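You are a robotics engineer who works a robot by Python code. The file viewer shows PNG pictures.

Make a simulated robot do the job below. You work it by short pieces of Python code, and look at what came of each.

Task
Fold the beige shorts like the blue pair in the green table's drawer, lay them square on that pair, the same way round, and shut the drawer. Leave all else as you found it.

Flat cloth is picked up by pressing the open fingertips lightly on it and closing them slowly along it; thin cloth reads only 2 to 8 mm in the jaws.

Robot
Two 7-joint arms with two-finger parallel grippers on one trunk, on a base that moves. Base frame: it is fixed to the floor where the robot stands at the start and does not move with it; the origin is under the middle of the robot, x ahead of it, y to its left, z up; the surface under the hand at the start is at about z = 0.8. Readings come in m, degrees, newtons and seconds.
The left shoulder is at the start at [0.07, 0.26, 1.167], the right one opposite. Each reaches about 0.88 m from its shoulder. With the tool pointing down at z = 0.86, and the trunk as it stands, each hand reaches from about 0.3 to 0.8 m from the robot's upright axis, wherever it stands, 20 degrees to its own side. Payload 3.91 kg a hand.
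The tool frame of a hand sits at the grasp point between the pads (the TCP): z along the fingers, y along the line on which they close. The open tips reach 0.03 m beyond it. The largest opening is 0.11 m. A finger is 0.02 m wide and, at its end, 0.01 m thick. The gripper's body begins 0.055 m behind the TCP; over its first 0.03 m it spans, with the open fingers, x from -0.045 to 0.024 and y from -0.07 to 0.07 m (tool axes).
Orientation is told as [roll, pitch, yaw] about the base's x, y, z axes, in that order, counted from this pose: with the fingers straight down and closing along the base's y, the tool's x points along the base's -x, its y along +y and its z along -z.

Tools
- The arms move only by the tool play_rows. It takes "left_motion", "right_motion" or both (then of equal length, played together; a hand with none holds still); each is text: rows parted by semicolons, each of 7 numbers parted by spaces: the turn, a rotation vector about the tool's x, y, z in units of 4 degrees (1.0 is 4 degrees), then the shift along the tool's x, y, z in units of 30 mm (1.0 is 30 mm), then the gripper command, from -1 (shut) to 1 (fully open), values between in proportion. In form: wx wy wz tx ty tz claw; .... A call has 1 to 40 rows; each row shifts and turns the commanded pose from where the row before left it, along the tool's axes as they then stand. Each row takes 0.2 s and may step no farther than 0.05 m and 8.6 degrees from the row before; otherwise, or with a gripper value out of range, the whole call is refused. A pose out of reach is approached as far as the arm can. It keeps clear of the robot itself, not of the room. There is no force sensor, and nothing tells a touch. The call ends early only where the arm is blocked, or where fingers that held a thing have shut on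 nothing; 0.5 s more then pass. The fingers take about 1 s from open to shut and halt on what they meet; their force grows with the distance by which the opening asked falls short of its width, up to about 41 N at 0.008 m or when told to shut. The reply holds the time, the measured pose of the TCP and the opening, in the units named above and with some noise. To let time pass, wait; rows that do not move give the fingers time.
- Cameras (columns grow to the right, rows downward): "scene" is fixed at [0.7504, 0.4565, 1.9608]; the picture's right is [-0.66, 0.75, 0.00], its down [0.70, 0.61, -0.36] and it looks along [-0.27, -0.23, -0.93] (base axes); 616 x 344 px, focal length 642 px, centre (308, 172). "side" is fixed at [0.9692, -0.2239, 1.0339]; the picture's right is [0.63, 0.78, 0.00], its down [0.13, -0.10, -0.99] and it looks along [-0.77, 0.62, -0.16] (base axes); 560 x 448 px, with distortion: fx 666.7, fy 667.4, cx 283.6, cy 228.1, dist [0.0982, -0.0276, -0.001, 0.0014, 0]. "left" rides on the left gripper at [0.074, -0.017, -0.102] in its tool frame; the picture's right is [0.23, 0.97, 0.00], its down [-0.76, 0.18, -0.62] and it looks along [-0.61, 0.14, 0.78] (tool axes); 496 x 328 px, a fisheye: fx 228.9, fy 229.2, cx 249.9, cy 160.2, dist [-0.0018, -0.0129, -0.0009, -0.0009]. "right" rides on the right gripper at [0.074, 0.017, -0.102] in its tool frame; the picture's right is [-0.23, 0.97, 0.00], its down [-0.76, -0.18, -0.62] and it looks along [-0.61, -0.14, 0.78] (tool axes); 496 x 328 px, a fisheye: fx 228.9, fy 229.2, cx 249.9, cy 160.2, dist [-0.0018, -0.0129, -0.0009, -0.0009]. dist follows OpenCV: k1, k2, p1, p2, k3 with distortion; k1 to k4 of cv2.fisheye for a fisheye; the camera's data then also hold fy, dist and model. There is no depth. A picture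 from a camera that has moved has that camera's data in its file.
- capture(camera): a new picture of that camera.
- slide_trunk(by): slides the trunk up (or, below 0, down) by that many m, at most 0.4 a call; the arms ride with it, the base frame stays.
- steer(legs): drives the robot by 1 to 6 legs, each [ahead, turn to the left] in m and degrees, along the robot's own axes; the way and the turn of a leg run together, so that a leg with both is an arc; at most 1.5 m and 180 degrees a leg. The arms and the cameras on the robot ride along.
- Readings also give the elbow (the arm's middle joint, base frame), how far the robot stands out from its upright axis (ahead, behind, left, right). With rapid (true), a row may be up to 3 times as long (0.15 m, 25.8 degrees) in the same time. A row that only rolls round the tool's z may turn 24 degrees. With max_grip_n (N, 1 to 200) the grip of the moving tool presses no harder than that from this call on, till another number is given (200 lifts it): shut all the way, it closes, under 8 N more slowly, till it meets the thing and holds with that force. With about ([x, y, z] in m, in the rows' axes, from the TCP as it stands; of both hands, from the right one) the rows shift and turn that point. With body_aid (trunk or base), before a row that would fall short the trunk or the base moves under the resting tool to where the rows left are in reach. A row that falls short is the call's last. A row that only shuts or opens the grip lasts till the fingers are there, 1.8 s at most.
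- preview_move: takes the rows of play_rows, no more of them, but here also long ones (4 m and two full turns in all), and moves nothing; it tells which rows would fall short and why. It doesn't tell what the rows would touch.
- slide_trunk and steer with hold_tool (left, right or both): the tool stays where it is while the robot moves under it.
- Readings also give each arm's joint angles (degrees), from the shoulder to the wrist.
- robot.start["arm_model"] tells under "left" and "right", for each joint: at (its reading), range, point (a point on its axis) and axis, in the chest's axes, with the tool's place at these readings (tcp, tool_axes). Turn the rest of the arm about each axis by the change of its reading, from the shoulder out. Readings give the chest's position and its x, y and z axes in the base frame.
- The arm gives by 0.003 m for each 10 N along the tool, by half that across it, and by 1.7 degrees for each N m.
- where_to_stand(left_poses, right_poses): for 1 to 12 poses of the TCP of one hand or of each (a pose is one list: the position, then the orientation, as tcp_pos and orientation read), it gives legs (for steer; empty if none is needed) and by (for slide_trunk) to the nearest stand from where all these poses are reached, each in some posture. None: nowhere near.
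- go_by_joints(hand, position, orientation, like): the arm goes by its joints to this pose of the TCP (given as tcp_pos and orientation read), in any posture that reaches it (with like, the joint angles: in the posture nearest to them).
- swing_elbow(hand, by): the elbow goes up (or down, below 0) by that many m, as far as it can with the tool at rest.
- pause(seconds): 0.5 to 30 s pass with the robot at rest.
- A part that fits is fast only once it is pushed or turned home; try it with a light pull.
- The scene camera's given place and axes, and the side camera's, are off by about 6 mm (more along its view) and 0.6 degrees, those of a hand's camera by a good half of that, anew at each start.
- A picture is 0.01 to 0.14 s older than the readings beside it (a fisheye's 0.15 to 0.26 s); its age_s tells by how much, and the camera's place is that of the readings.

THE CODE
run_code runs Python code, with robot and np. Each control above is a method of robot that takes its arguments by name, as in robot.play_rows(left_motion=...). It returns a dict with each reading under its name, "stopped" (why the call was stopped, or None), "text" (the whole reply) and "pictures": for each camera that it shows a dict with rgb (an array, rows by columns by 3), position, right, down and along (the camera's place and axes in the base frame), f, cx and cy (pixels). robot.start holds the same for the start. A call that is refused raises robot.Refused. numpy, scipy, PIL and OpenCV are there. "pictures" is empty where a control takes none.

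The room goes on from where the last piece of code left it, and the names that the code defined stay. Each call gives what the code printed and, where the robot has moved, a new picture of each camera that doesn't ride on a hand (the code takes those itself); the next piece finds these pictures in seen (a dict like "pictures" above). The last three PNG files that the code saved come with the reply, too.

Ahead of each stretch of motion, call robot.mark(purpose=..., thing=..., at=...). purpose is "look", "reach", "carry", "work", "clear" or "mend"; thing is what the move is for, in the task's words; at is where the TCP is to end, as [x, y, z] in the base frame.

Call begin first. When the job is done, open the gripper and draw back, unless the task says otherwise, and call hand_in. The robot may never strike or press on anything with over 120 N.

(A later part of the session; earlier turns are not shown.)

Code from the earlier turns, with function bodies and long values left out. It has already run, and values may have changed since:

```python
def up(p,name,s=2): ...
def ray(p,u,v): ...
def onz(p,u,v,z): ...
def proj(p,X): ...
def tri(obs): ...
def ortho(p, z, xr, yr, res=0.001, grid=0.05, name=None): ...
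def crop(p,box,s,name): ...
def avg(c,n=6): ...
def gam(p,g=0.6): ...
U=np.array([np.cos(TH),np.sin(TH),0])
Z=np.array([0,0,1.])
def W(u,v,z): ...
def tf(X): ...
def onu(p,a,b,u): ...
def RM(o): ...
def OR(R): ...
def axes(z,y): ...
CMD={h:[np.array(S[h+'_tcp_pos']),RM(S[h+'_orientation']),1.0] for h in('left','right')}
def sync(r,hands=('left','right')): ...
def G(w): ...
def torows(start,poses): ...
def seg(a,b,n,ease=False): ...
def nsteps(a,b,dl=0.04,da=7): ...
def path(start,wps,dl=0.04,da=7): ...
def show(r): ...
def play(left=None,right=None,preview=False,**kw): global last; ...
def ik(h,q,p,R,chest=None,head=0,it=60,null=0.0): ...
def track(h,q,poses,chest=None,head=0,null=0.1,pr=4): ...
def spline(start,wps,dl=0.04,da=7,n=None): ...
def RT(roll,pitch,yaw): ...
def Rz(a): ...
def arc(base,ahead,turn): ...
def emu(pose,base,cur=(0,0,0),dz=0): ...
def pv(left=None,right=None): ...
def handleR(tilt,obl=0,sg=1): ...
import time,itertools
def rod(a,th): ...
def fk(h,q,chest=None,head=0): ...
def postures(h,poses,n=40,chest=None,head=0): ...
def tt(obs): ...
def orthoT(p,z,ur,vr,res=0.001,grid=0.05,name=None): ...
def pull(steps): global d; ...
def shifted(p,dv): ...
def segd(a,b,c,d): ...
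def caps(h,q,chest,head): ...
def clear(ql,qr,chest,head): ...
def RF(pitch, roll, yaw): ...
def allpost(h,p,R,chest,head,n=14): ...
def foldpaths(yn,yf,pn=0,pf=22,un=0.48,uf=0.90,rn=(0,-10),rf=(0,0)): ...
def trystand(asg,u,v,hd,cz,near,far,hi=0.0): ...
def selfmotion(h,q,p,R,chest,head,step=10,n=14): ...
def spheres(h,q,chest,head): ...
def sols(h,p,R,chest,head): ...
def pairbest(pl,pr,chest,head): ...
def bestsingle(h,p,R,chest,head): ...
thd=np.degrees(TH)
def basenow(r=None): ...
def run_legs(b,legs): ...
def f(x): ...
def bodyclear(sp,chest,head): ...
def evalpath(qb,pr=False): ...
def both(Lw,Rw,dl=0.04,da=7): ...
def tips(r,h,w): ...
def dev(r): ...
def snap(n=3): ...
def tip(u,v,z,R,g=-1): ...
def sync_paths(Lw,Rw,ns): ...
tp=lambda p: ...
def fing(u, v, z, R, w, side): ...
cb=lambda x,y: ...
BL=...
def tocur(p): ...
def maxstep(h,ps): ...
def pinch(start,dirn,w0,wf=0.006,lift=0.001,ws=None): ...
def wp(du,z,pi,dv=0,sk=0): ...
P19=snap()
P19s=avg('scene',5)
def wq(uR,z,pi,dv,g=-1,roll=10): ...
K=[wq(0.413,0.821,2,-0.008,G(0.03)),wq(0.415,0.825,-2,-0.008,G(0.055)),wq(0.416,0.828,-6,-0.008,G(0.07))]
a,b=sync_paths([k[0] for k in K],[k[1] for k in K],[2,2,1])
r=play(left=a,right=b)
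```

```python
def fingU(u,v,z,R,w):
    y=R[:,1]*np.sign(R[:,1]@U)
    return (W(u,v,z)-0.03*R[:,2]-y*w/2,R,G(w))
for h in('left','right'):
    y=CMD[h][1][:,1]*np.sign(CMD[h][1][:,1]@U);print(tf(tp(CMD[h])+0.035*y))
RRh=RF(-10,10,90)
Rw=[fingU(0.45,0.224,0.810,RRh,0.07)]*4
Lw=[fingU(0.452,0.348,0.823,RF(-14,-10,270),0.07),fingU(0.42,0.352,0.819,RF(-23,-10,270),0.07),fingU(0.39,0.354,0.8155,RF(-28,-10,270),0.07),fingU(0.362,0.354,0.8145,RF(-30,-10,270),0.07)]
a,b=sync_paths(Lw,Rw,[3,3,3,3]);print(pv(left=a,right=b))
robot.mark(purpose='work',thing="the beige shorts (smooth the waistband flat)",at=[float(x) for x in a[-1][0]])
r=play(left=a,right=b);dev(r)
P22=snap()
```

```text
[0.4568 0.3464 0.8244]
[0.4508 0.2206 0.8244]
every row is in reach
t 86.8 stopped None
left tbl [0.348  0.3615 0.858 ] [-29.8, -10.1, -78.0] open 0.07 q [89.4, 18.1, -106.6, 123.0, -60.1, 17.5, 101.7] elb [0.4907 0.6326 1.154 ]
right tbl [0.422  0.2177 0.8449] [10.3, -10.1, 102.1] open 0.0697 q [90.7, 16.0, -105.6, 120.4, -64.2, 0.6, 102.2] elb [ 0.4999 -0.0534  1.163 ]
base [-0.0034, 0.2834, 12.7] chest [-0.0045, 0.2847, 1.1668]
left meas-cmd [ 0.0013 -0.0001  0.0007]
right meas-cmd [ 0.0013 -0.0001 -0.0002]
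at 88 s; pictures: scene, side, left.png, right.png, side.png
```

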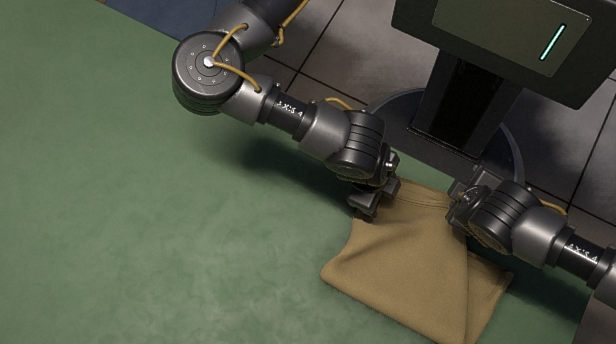

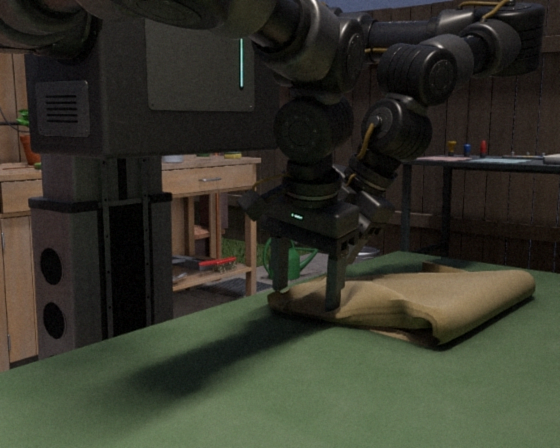

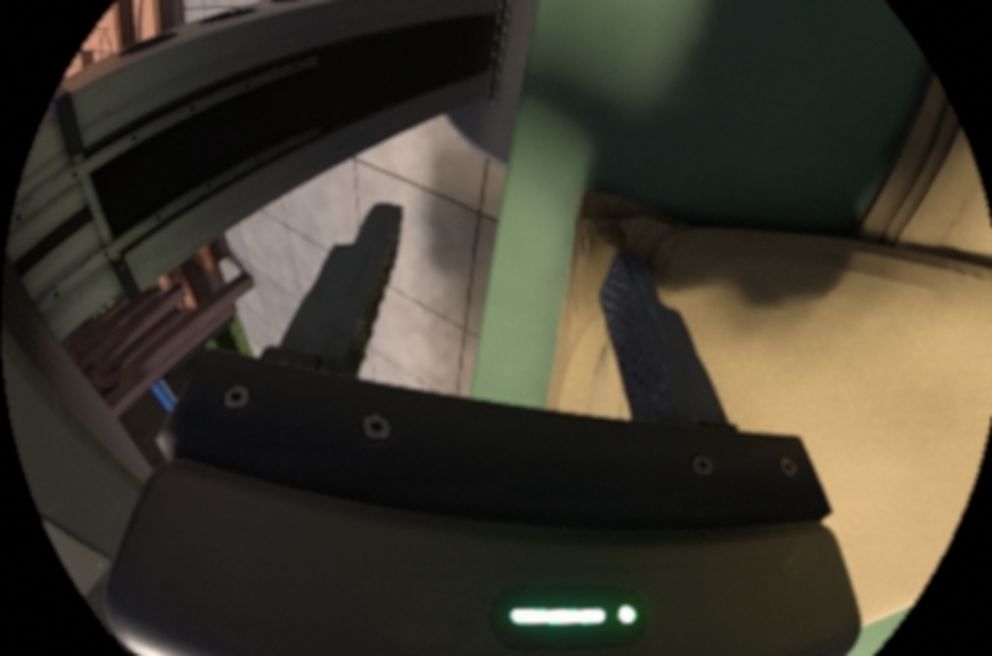

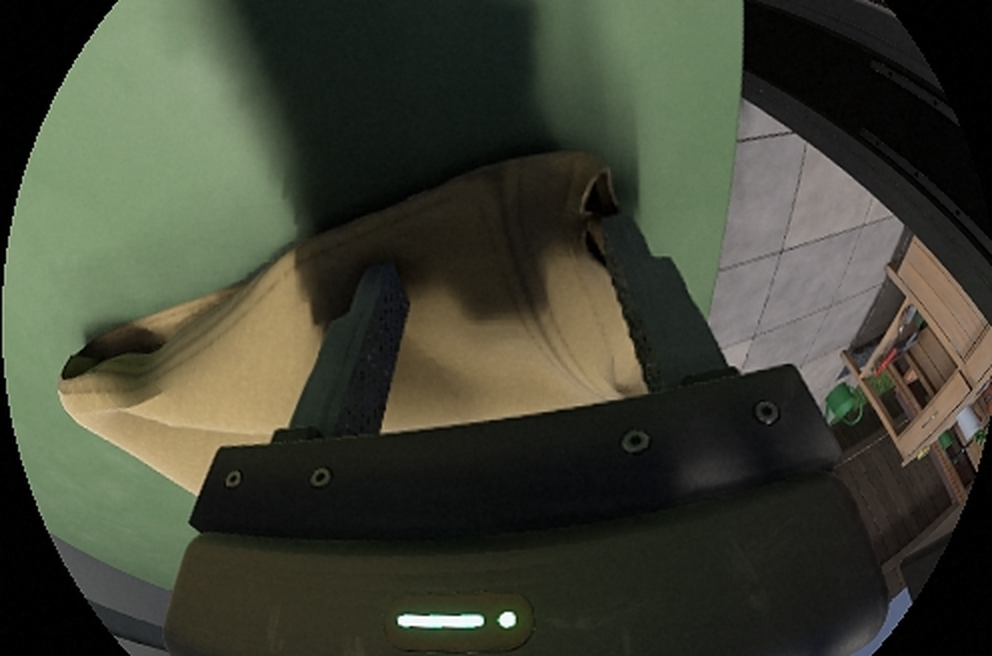

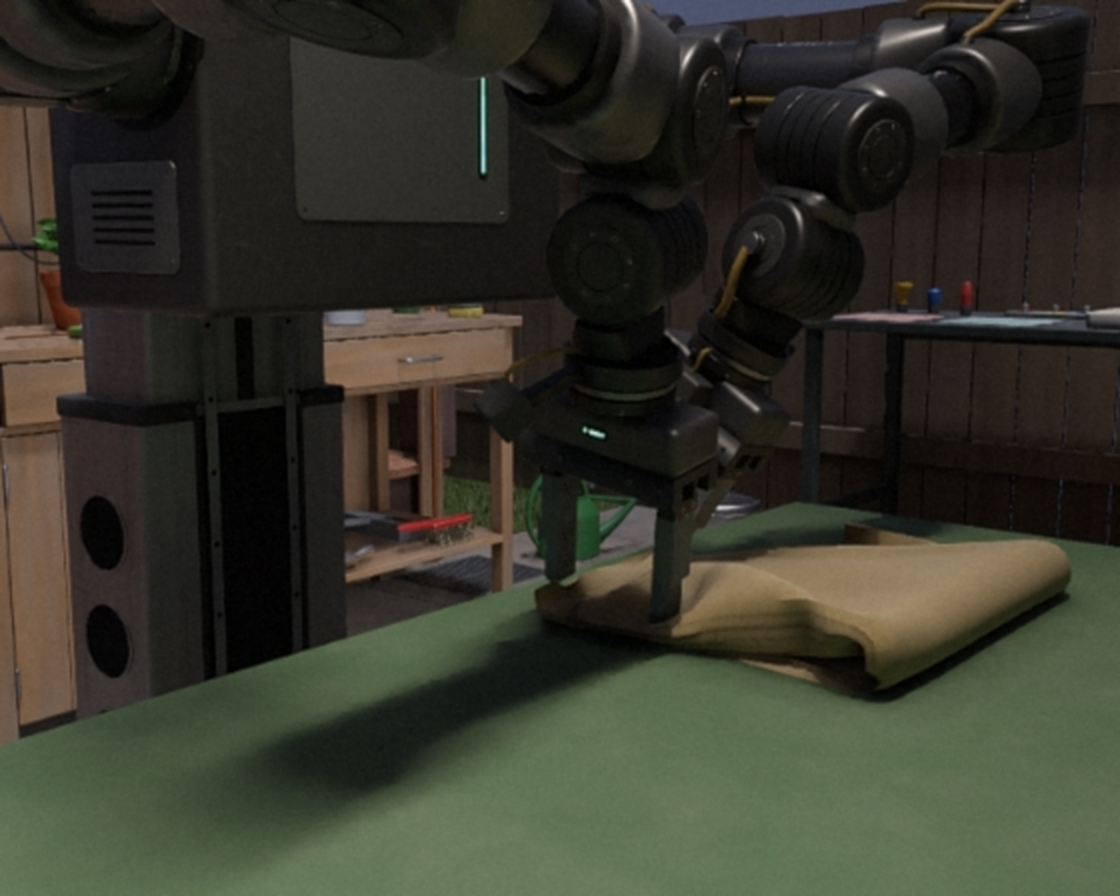

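```python
P22s=avg('scene',5)
orthoT(P22s,0.815,(0.30,0.72),(0.1,0.58),0.0005,0.02,'a.png')
orthoT(gam(P22['left'],0.6),0.812,(0.28,0.56),(0.24,0.52),0.0003,0.02,'b.png')
orthoT(gam(P22['right'],0.6),0.815,(0.30,0.66),(0.12,0.42),0.0004,0.02,'c.png');
```

```text
at 88 s; pictures: a.png, b.png, c.png
```

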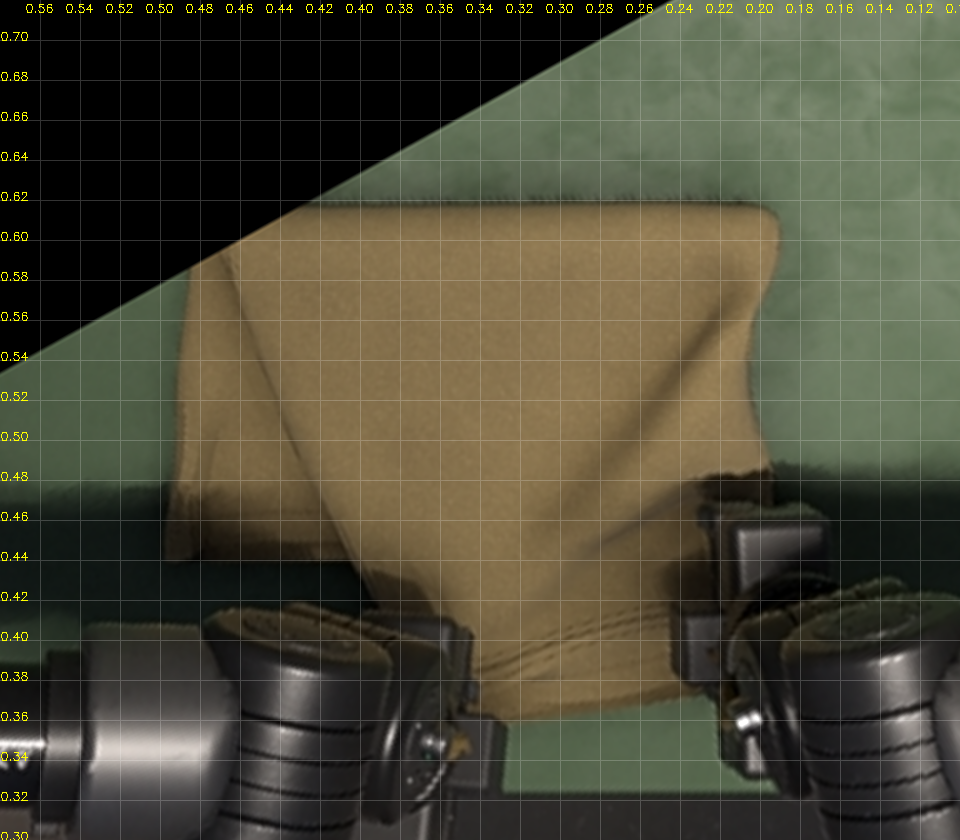

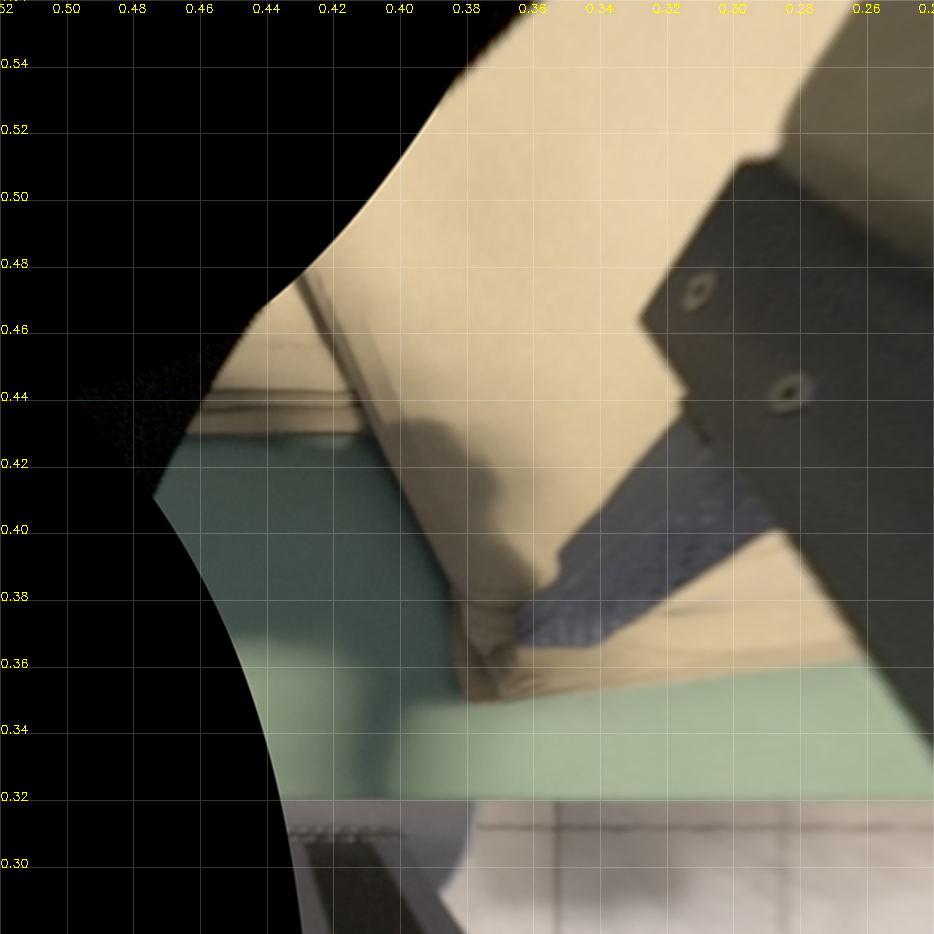

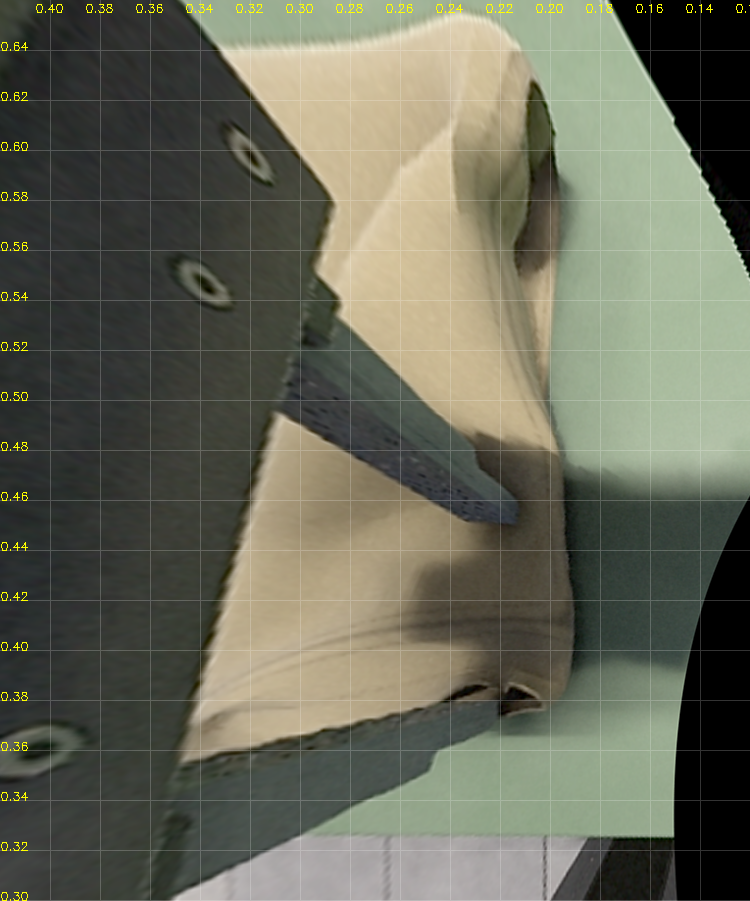

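```python
Lw=[fingU(0.363,0.354,0.8115,RF(-28,-10,270),0.07),fingU(0.376,0.355,0.8105,RF(-26,-10,270),0.07),fingU(0.39,0.356,0.8105,RF(-24,-10,270),0.07)]
a,_=sync_paths(Lw,None,[1,3,3])
robot.mark(purpose='mend',thing="the beige shorts (slide the waistband's end back)",at=[float(x) for x in a[-1][0]])
r=play(left=a);dev(r)
P23=snap()
orthoT(avg('scene',4),0.815,(0.30,0.72),(0.1,0.58),0.0005,0.02,'right.png');
```

```text
t 89.5 stopped None
left tbl [0.3703 0.3638 0.8524] [-24.1, -9.8, -77.9] open 0.0694 q [90.3, 18.3, -106.9, 122.4, -61.2, 13.0, 100.9] elb [0.4909 0.6336 1.16  ]
right tbl [0.4219 0.2177 0.845 ] [10.2, -10.0, 102.1] open 0.0697 q [90.7, 16.0, -105.6, 120.4, -64.2, 0.6, 102.2] elb [ 0.4999 -0.0534  1.163 ]
base [-0.0034, 0.2834, 12.7] chest [-0.0049, 0.2848, 1.1668]
left meas-cmd [0.0001 0.0006 0.0009]
right meas-cmd [ 0.0012 -0.0001 -0.0001]
at 89 s; pictures: scene, side, left.png, side.png, right.png
```

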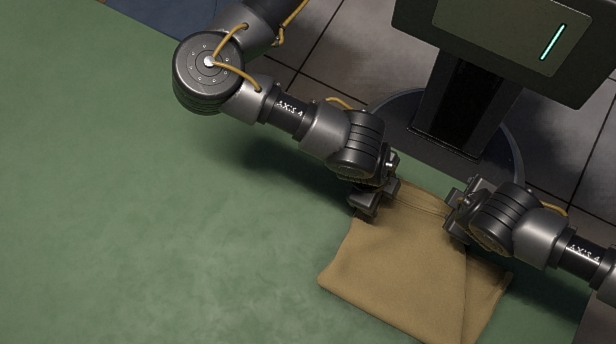

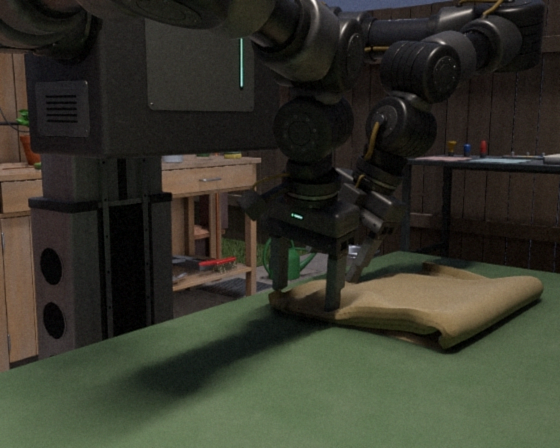

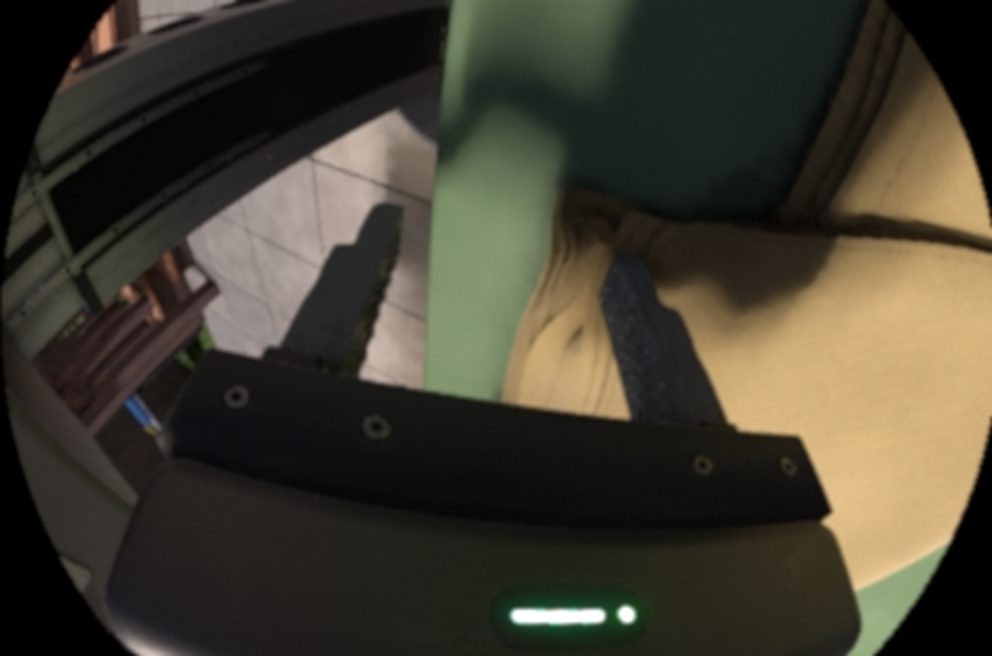

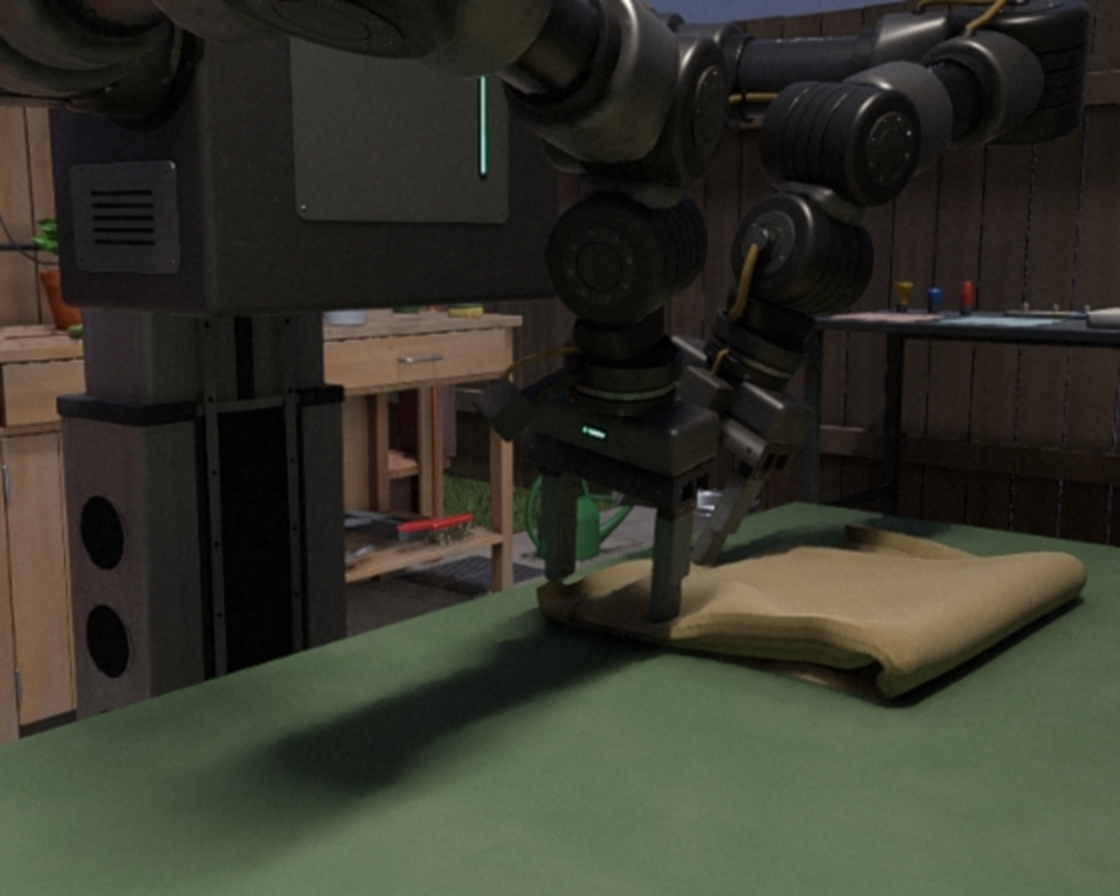

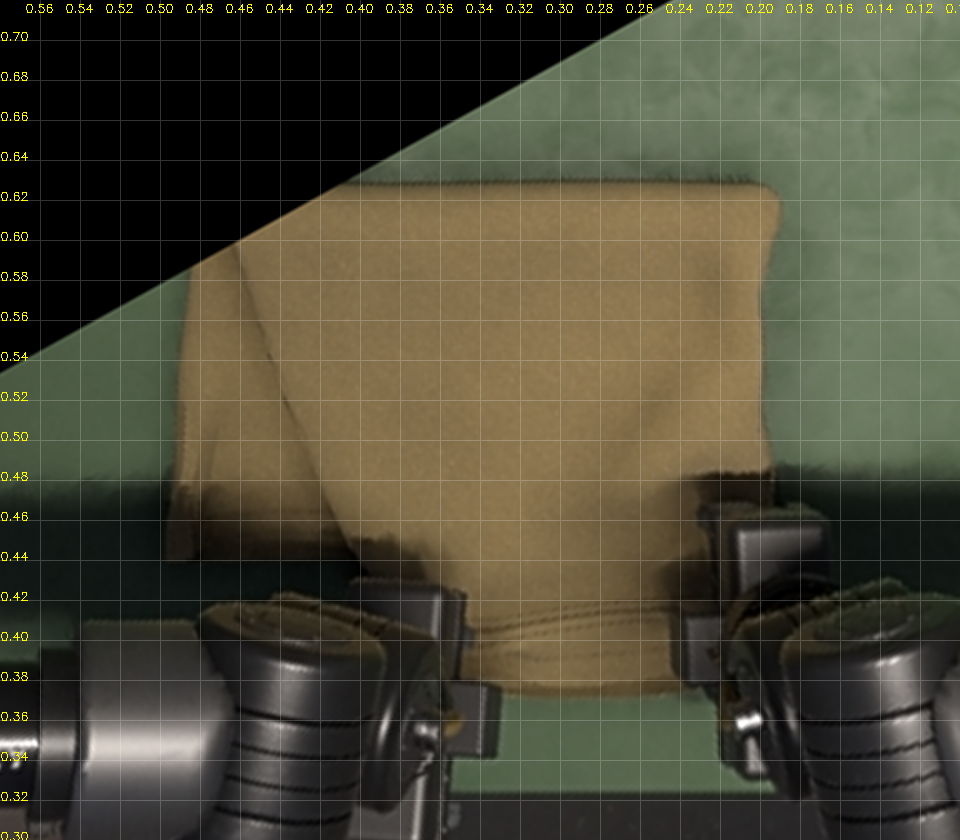

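```python
RL3=RF(-6,-5,270);RR3=RF(-6,5,90);W3=0.056
cl,cr=CMD['left'],CMD['right']
Lw=[(cl[0]+0.04*Z+0.004*U,RF(-22,-10,270),G(0.07)),tip(0.50,0.40,0.90,RF(-12,-7,270),G(0.062)),tip(0.612,0.432,0.875,RL3,G(W3))]
Rw=[(cr[0]+0.045*Z+0.004*U,RF(-9,10,90),G(0.07)),tip(0.52,0.23,0.90,RF(-7,7,90),G(0.062)),tip(0.612,0.238,0.875,RR3,G(W3))]
a,b=sync_paths(Lw,Rw,[3,5,5]);print(pv(left=a,right=b),maxstep('left',a))
robot.mark(purpose='reach',thing="the folded beige shorts (cross fold)",at=[float(x) for x in b[-1][0]-0.07*Z])
r=play(left=a,right=b);dev(r)
P24=snap(5)
P24s=avg('scene',5)
orthoT(P24s,0.815,(0.30,0.72),(0.1,0.58),0.0005,0.02,'a.png')
orthoT(gam(P24['left'],0.7),0.815,(0.30,0.72),(0.1,0.58),0.0005,0.02,'b.png')
orthoT(gam(P24['right'],0.7),0.815,(0.30,0.72),(0.1,0.58),0.0005,0.02,'c.png');
```

```text
every row is in reach (np.float64(0.03603618589063743), np.float64(2.350858342423642))
t 92.5 stopped None
left tbl [0.6171 0.4348 0.9039] [-6.5, -5.0, -78.2] open 0.0557 q [103.3, 16.7, -115.9, 84.0, -67.2, 22.8, 66.8] elb [0.4859 0.6244 1.238 ]
right tbl [0.6166 0.2347 0.903 ] [6.5, -5.1, 102.0] open 0.0557 q [100.4, 4.1, -111.1, 75.0, -69.9, 22.9, 72.5] elb [0.5022 0.0248 1.224 ]
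base [-0.0034, 0.2834, 12.7] chest [-0.0042, 0.2849, 1.1662]
left meas-cmd [ 0.002   0.0002 -0.0008]
right meas-cmd [ 0.0015 -0.0007 -0.0017]
at 93 s; pictures: scene, side, a.png, b.png, c.png
```

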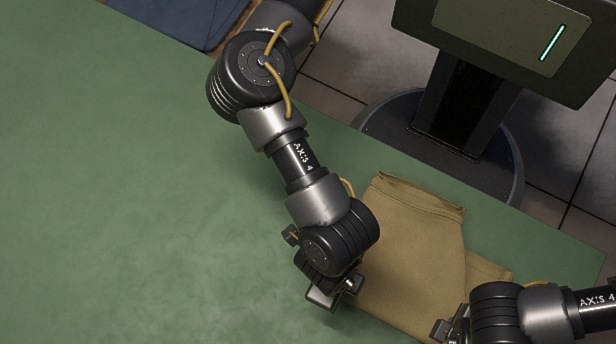

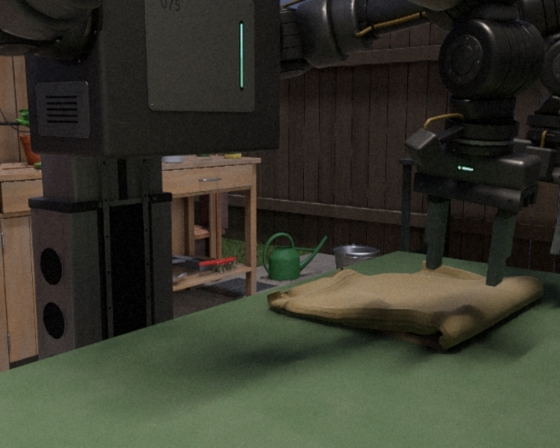

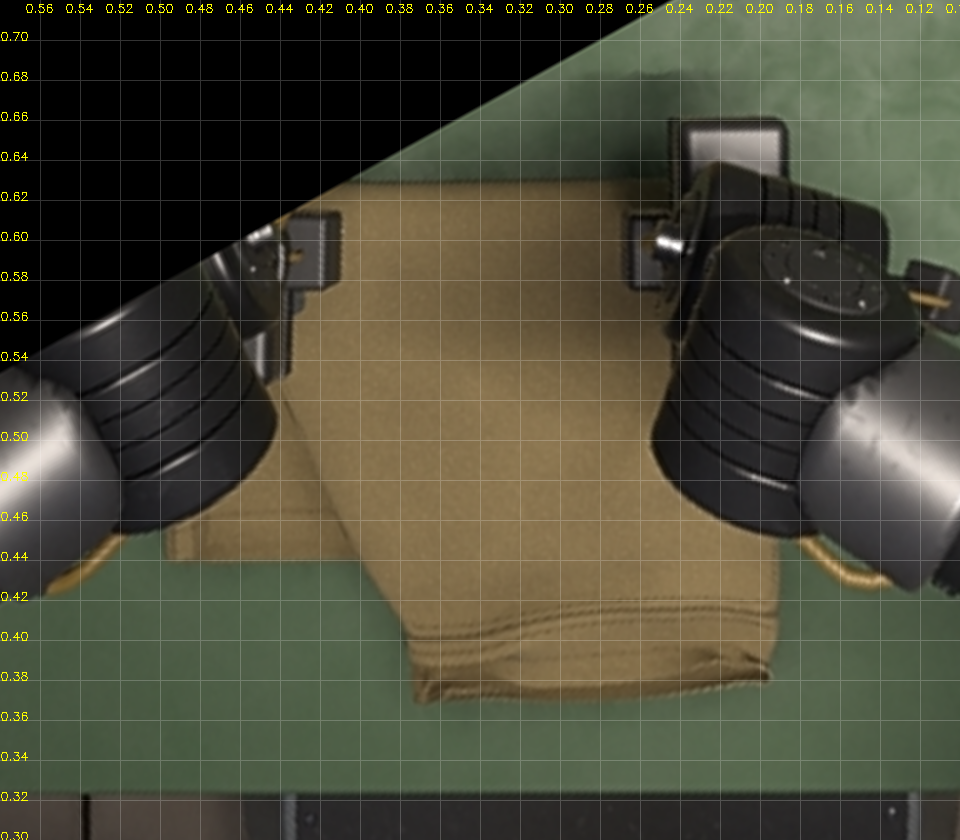

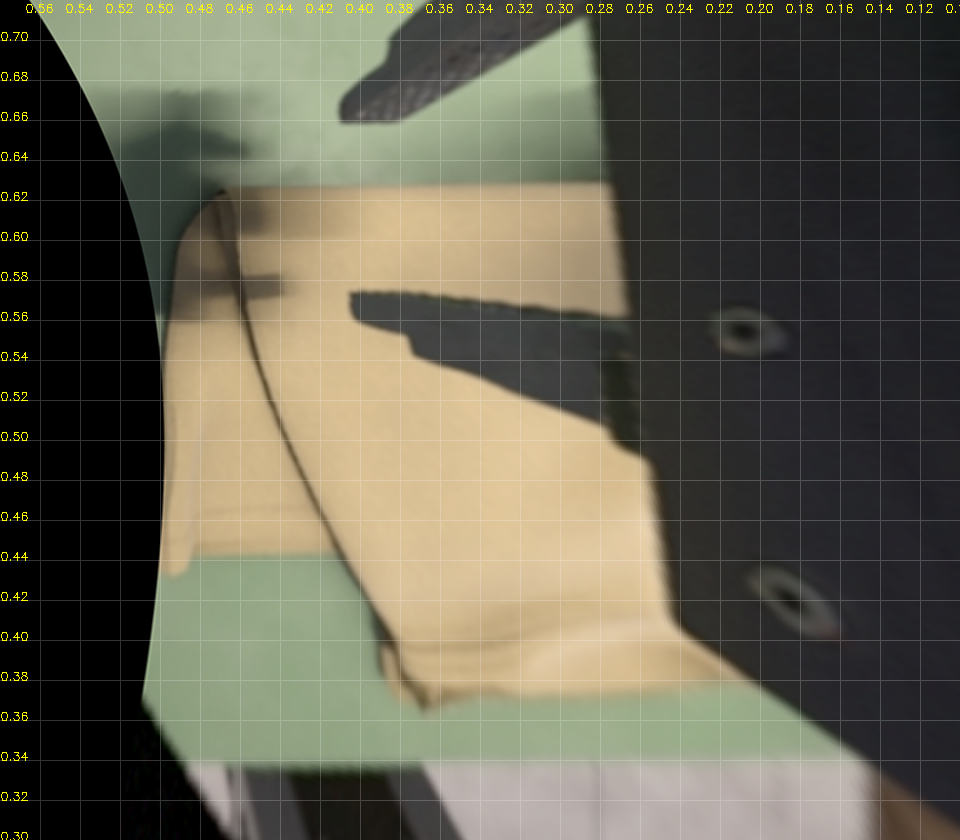

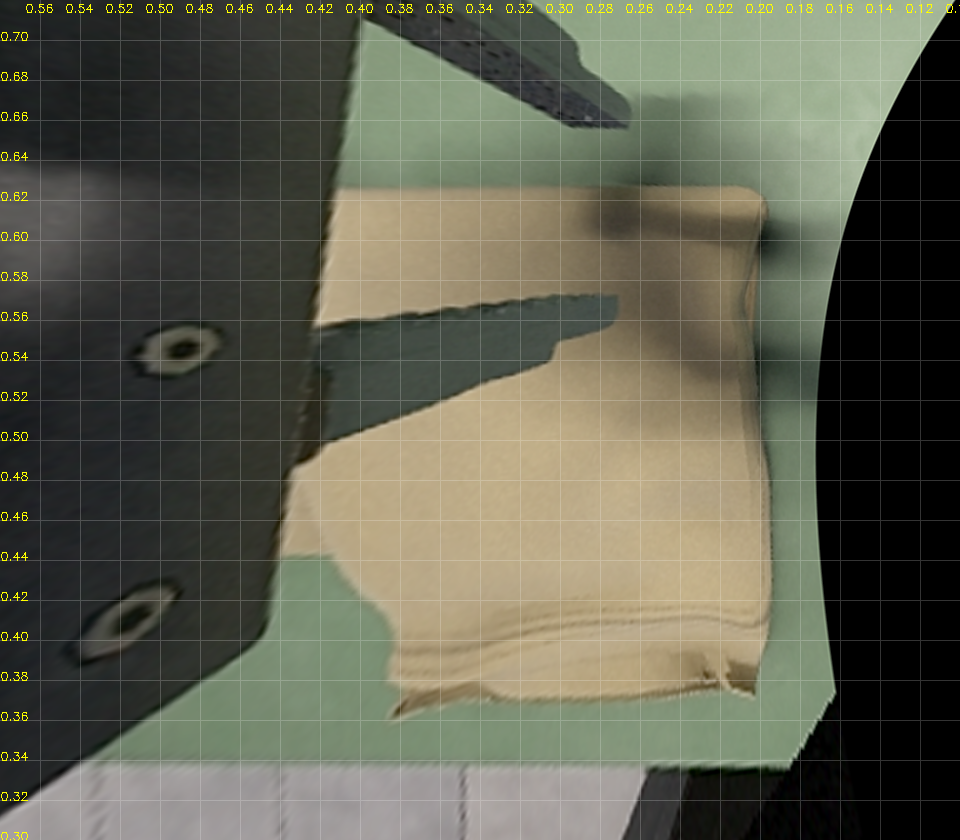

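```python
BE=dict(fold_mid=(0.626,0.196),fold_out=(0.627,0.468),waist_mid=(0.376,0.193),waist_out=(0.368,0.378),hem_top=(0.441,0.49),hem_low=(0.438,0.497))
A=np.array([BE[k] for k in BE]);B=np.array([BL[k][:2] for k in BE])
Ac,Bc=A.mean(0),B.mean(0);Hm=(A-Ac).T@(B-Bc);ang=np.arctan2(Hm[0,1]-Hm[1,0],Hm[0,0]+Hm[1,1]);print(np.degrees(ang))
R2=np.array([[np.cos(ang),-np.sin(ang)],[np.sin(ang),np.cos(ang)]])
mp=lambda p:(np.array(p)-Ac)@R2.T+Bc
print((mp(A)-B).round(3));gL=mp((0.589,0.43));gR=mp((0.589,0.238));print(gL,gR)
def laypose(u,z,pi=-3,g=-1,rl=5):
    du=u-(gL[0]+gR[0])/2;dv=du*np.tan(ang)
    return tip(gL[0]+du,gL[1]+dv,z,RF(pi,-rl,270+np.degrees(ang)),g),tip(gR[0]+du,gR[1]+dv,z,RF(pi,rl,90+np.degrees(ang)),g)
t0=time.time();res=[]
for su,sv,th,cz in[(-0.2,-0.08,-45,1.17),(-0.2,-0.05,-50,1.17),(-0.25,-0.12,-38,1.17),(-0.17,-0.06,-50,1.17),(-0.28,-0.18,-30,1.17),(-0.22,-0.08,-45,1.1),(-0.25,-0.08,-42,1.17),(-0.33,-0.28,-18,1.17),(-0.37,-0.44,0,1.17)]:
    c=W(su,sv,cz);print(su,sv,th,cz,[pairbest(*laypose(u,z),c,th+thd)[3:] for u,z in((0.03,1.05),(-0.03,0.9),(0.09,0.8),(0.216,0.69))])
print(time.time()-t0)
```

```text
2.115305540203748
[[-0.004 -0.007]
 [-0.004 -0.004]
 [ 0.009  0.001]
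 [ 0.001 -0.004]
 [ 0.006  0.011]
 [-0.009  0.003]]
[ 0.20747293 -0.34814279] [ 0.21455978 -0.54001195]
-0.2 -0.08 -45 1.17 [(np.float64(0.103), 3), (0, 0), (np.float64(0.106), 17), (np.float64(0.109), 9)]
-0.2 -0.05 -50 1.17 [(np.float64(0.094), 3), (0, 0), (np.float64(0.098), 16), (0, 0)]
-0.25 -0.12 -38 1.17 [(np.float64(0.108), 10), (np.float64(0.104), 1), (np.float64(0.109), 21), (np.float64(0.109), 11)]
-0.17 -0.06 -50 1.17 [(0, 0), (0, 0), (np.float64(0.107), 10), (np.float64(0.109), 7)]
-0.28 -0.18 -30 1.17 [(np.float64(0.109), 16), (np.float64(0.094), 5), (np.float64(0.109), 21), (np.float64(0.096), 12)]
-0.22 -0.08 -45 1.1 [(np.float64(0.086), 9), (0, 0), (np.float64(0.108), 15), (np.float64(0.11), 8)]
-0.25 -0.08 -42 1.17 [(np.float64(0.098), 12), (np.float64(0.109), 4), (np.float64(0.108), 21), (0, 0)]
-0.33 -0.28 -18 1.17 [(np.float64(0.109), 18), (np.float64(0.096), 10), (np.float64(0.109), 23), (np.float64(0.109), 19)]
-0.37 -0.44 0 1.17 [(np.float64(0.109), 21), (np.float64(0.109), 7), (np.float64(0.109), 26), (np.float64(0.109), 24)]
1.2414138317108154
at 93 s; pictures: none, as the robot has not moved
```

```python
K=[(tip(0.6105,0.43,z_,RL3,G(W3)),tip(0.6105,0.238,z_,RR3,G(W3))) for z_ in(0.835,0.8035)]
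a,b=sync_paths([k[0] for k in K],[k[1] for k in K],[2,5])
robot.mark(purpose='reach',thing="the folded beige shorts (cross fold)",at=[float(x) for x in b[-1][0]])
r=play(left=a,right=b);dev(r)
P25=snap()
```

```text
t 94.4 stopped None
left tbl [0.615  0.4317 0.8347] [-6.3, -4.9, -78.2] open 0.0557 q [95.8, 15.4, -117.4, 80.7, -63.4, 17.4, 65.5] elb [0.4937 0.6176 1.19  ]
right tbl [0.615  0.2352 0.8346] [6.5, -5.1, 102.1] open 0.056 q [94.1, 2.7, -115.2, 71.8, -64.5, 19.3, 71.4] elb [0.506  0.0332 1.18  ]
base [-0.0034, 0.2834, 12.7] chest [-0.0053, 0.2845, 1.166]
left meas-cmd [ 0.0014 -0.0009  0.0015]
right meas-cmd [ 0.0014 -0.0002  0.0014]
at 94 s; pictures: scene, side, left.png, right.png, side.png
```

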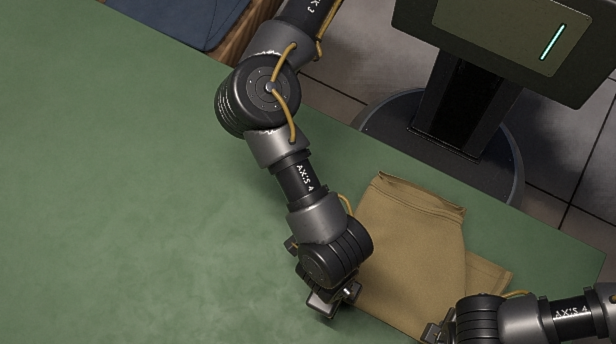

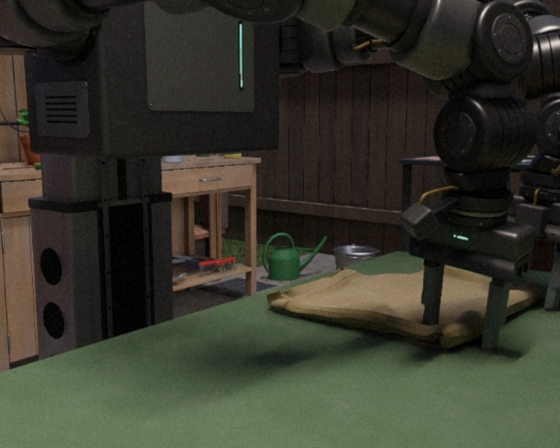

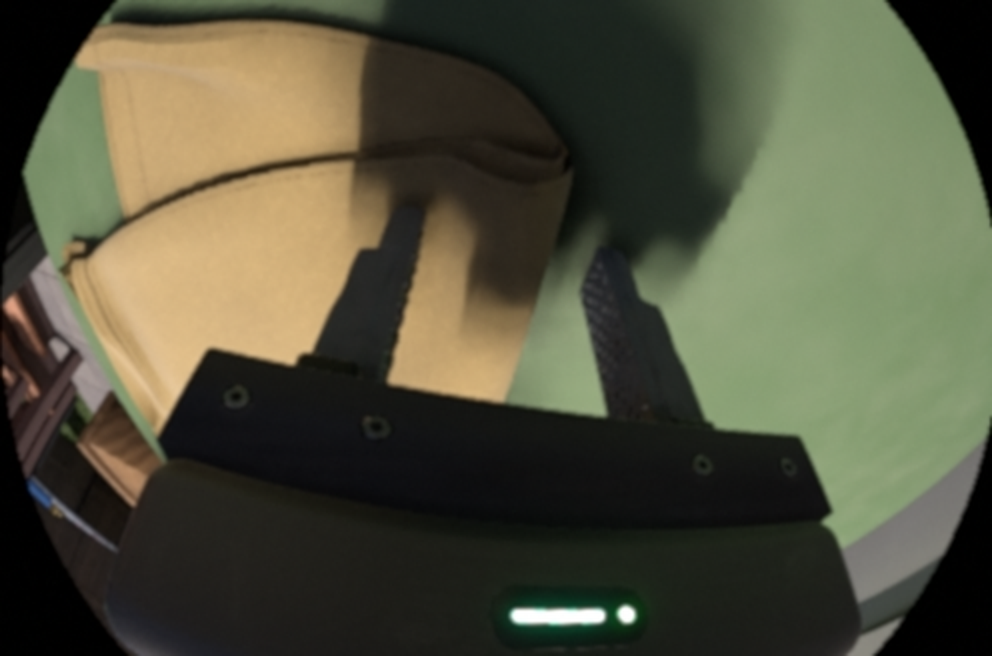

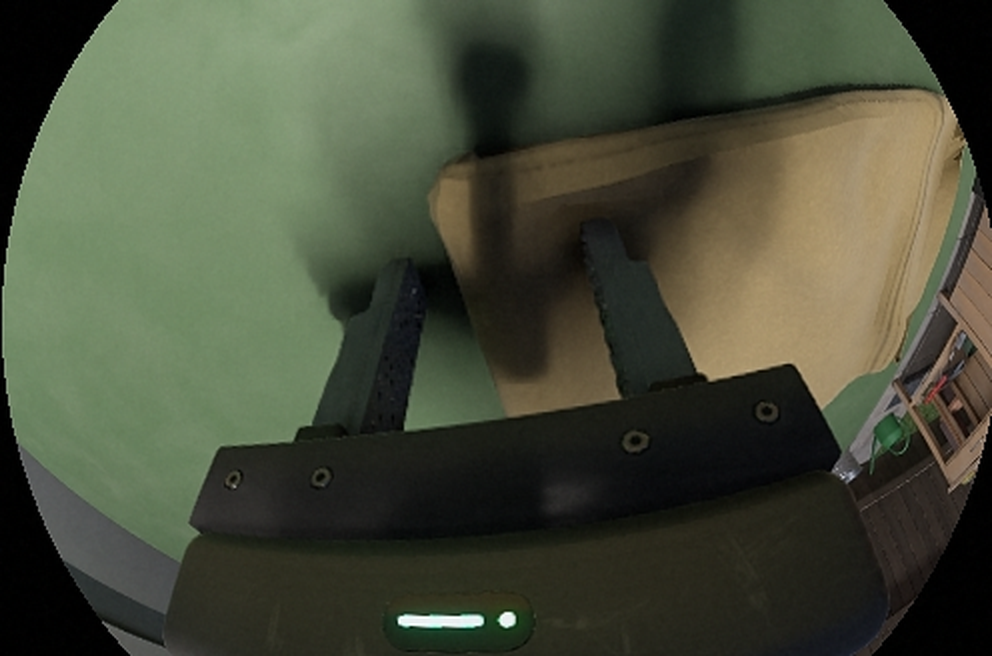

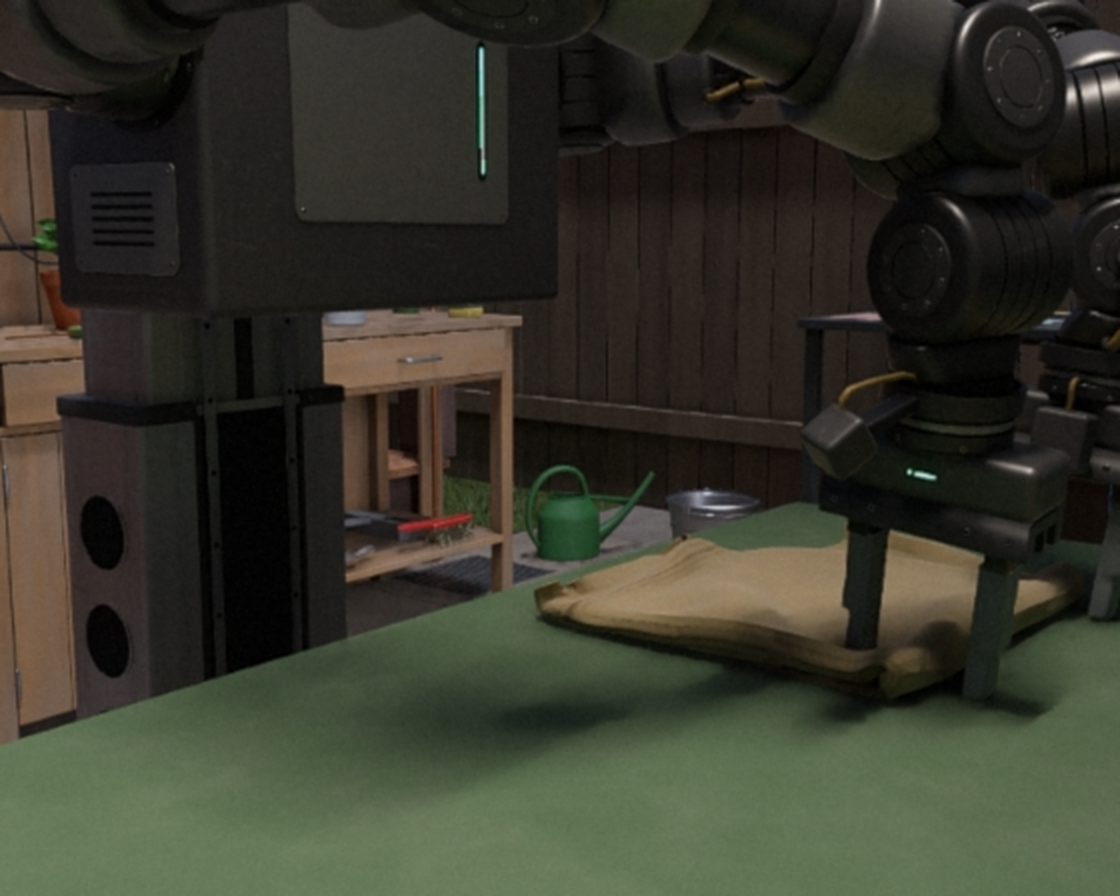

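```python
robot.mark(purpose='work',thing="the folded beige shorts (grip the cross fold)",at=[float(x) for x in CMD['right'][0]-0.02*U])
r=play(left=pinch(CMD['left'],-U,W3,0.014,0.0005),right=pinch(CMD['right'],-U,W3,0.014,0.0005));dev(r)
P26=snap()
```

```text
t 96.7 stopped None
left tbl [0.5943 0.4304 0.8379] [-5.8, -5.4, -78.2] open 0.0084 q [96.0, 17.9, -115.7, 87.4, -63.4, 14.1, 69.2] elb [0.4897 0.6328 1.191 ]
right tbl [0.5937 0.2367 0.8367] [5.9, -5.1, 101.9] open 0.0098 q [94.1, 4.8, -113.0, 79.0, -64.9, 15.3, 76.0] elb [0.5063 0.0199 1.181 ]
base [-0.0034, 0.2834, 12.7] chest [-0.0057, 0.2846, 1.1659]
left meas-cmd [ 0.0017 -0.0022  0.0042]
right meas-cmd [0.0011 0.0013 0.003 ]
at 97 s; pictures: scene, side, left.png, right.png, side.png
```

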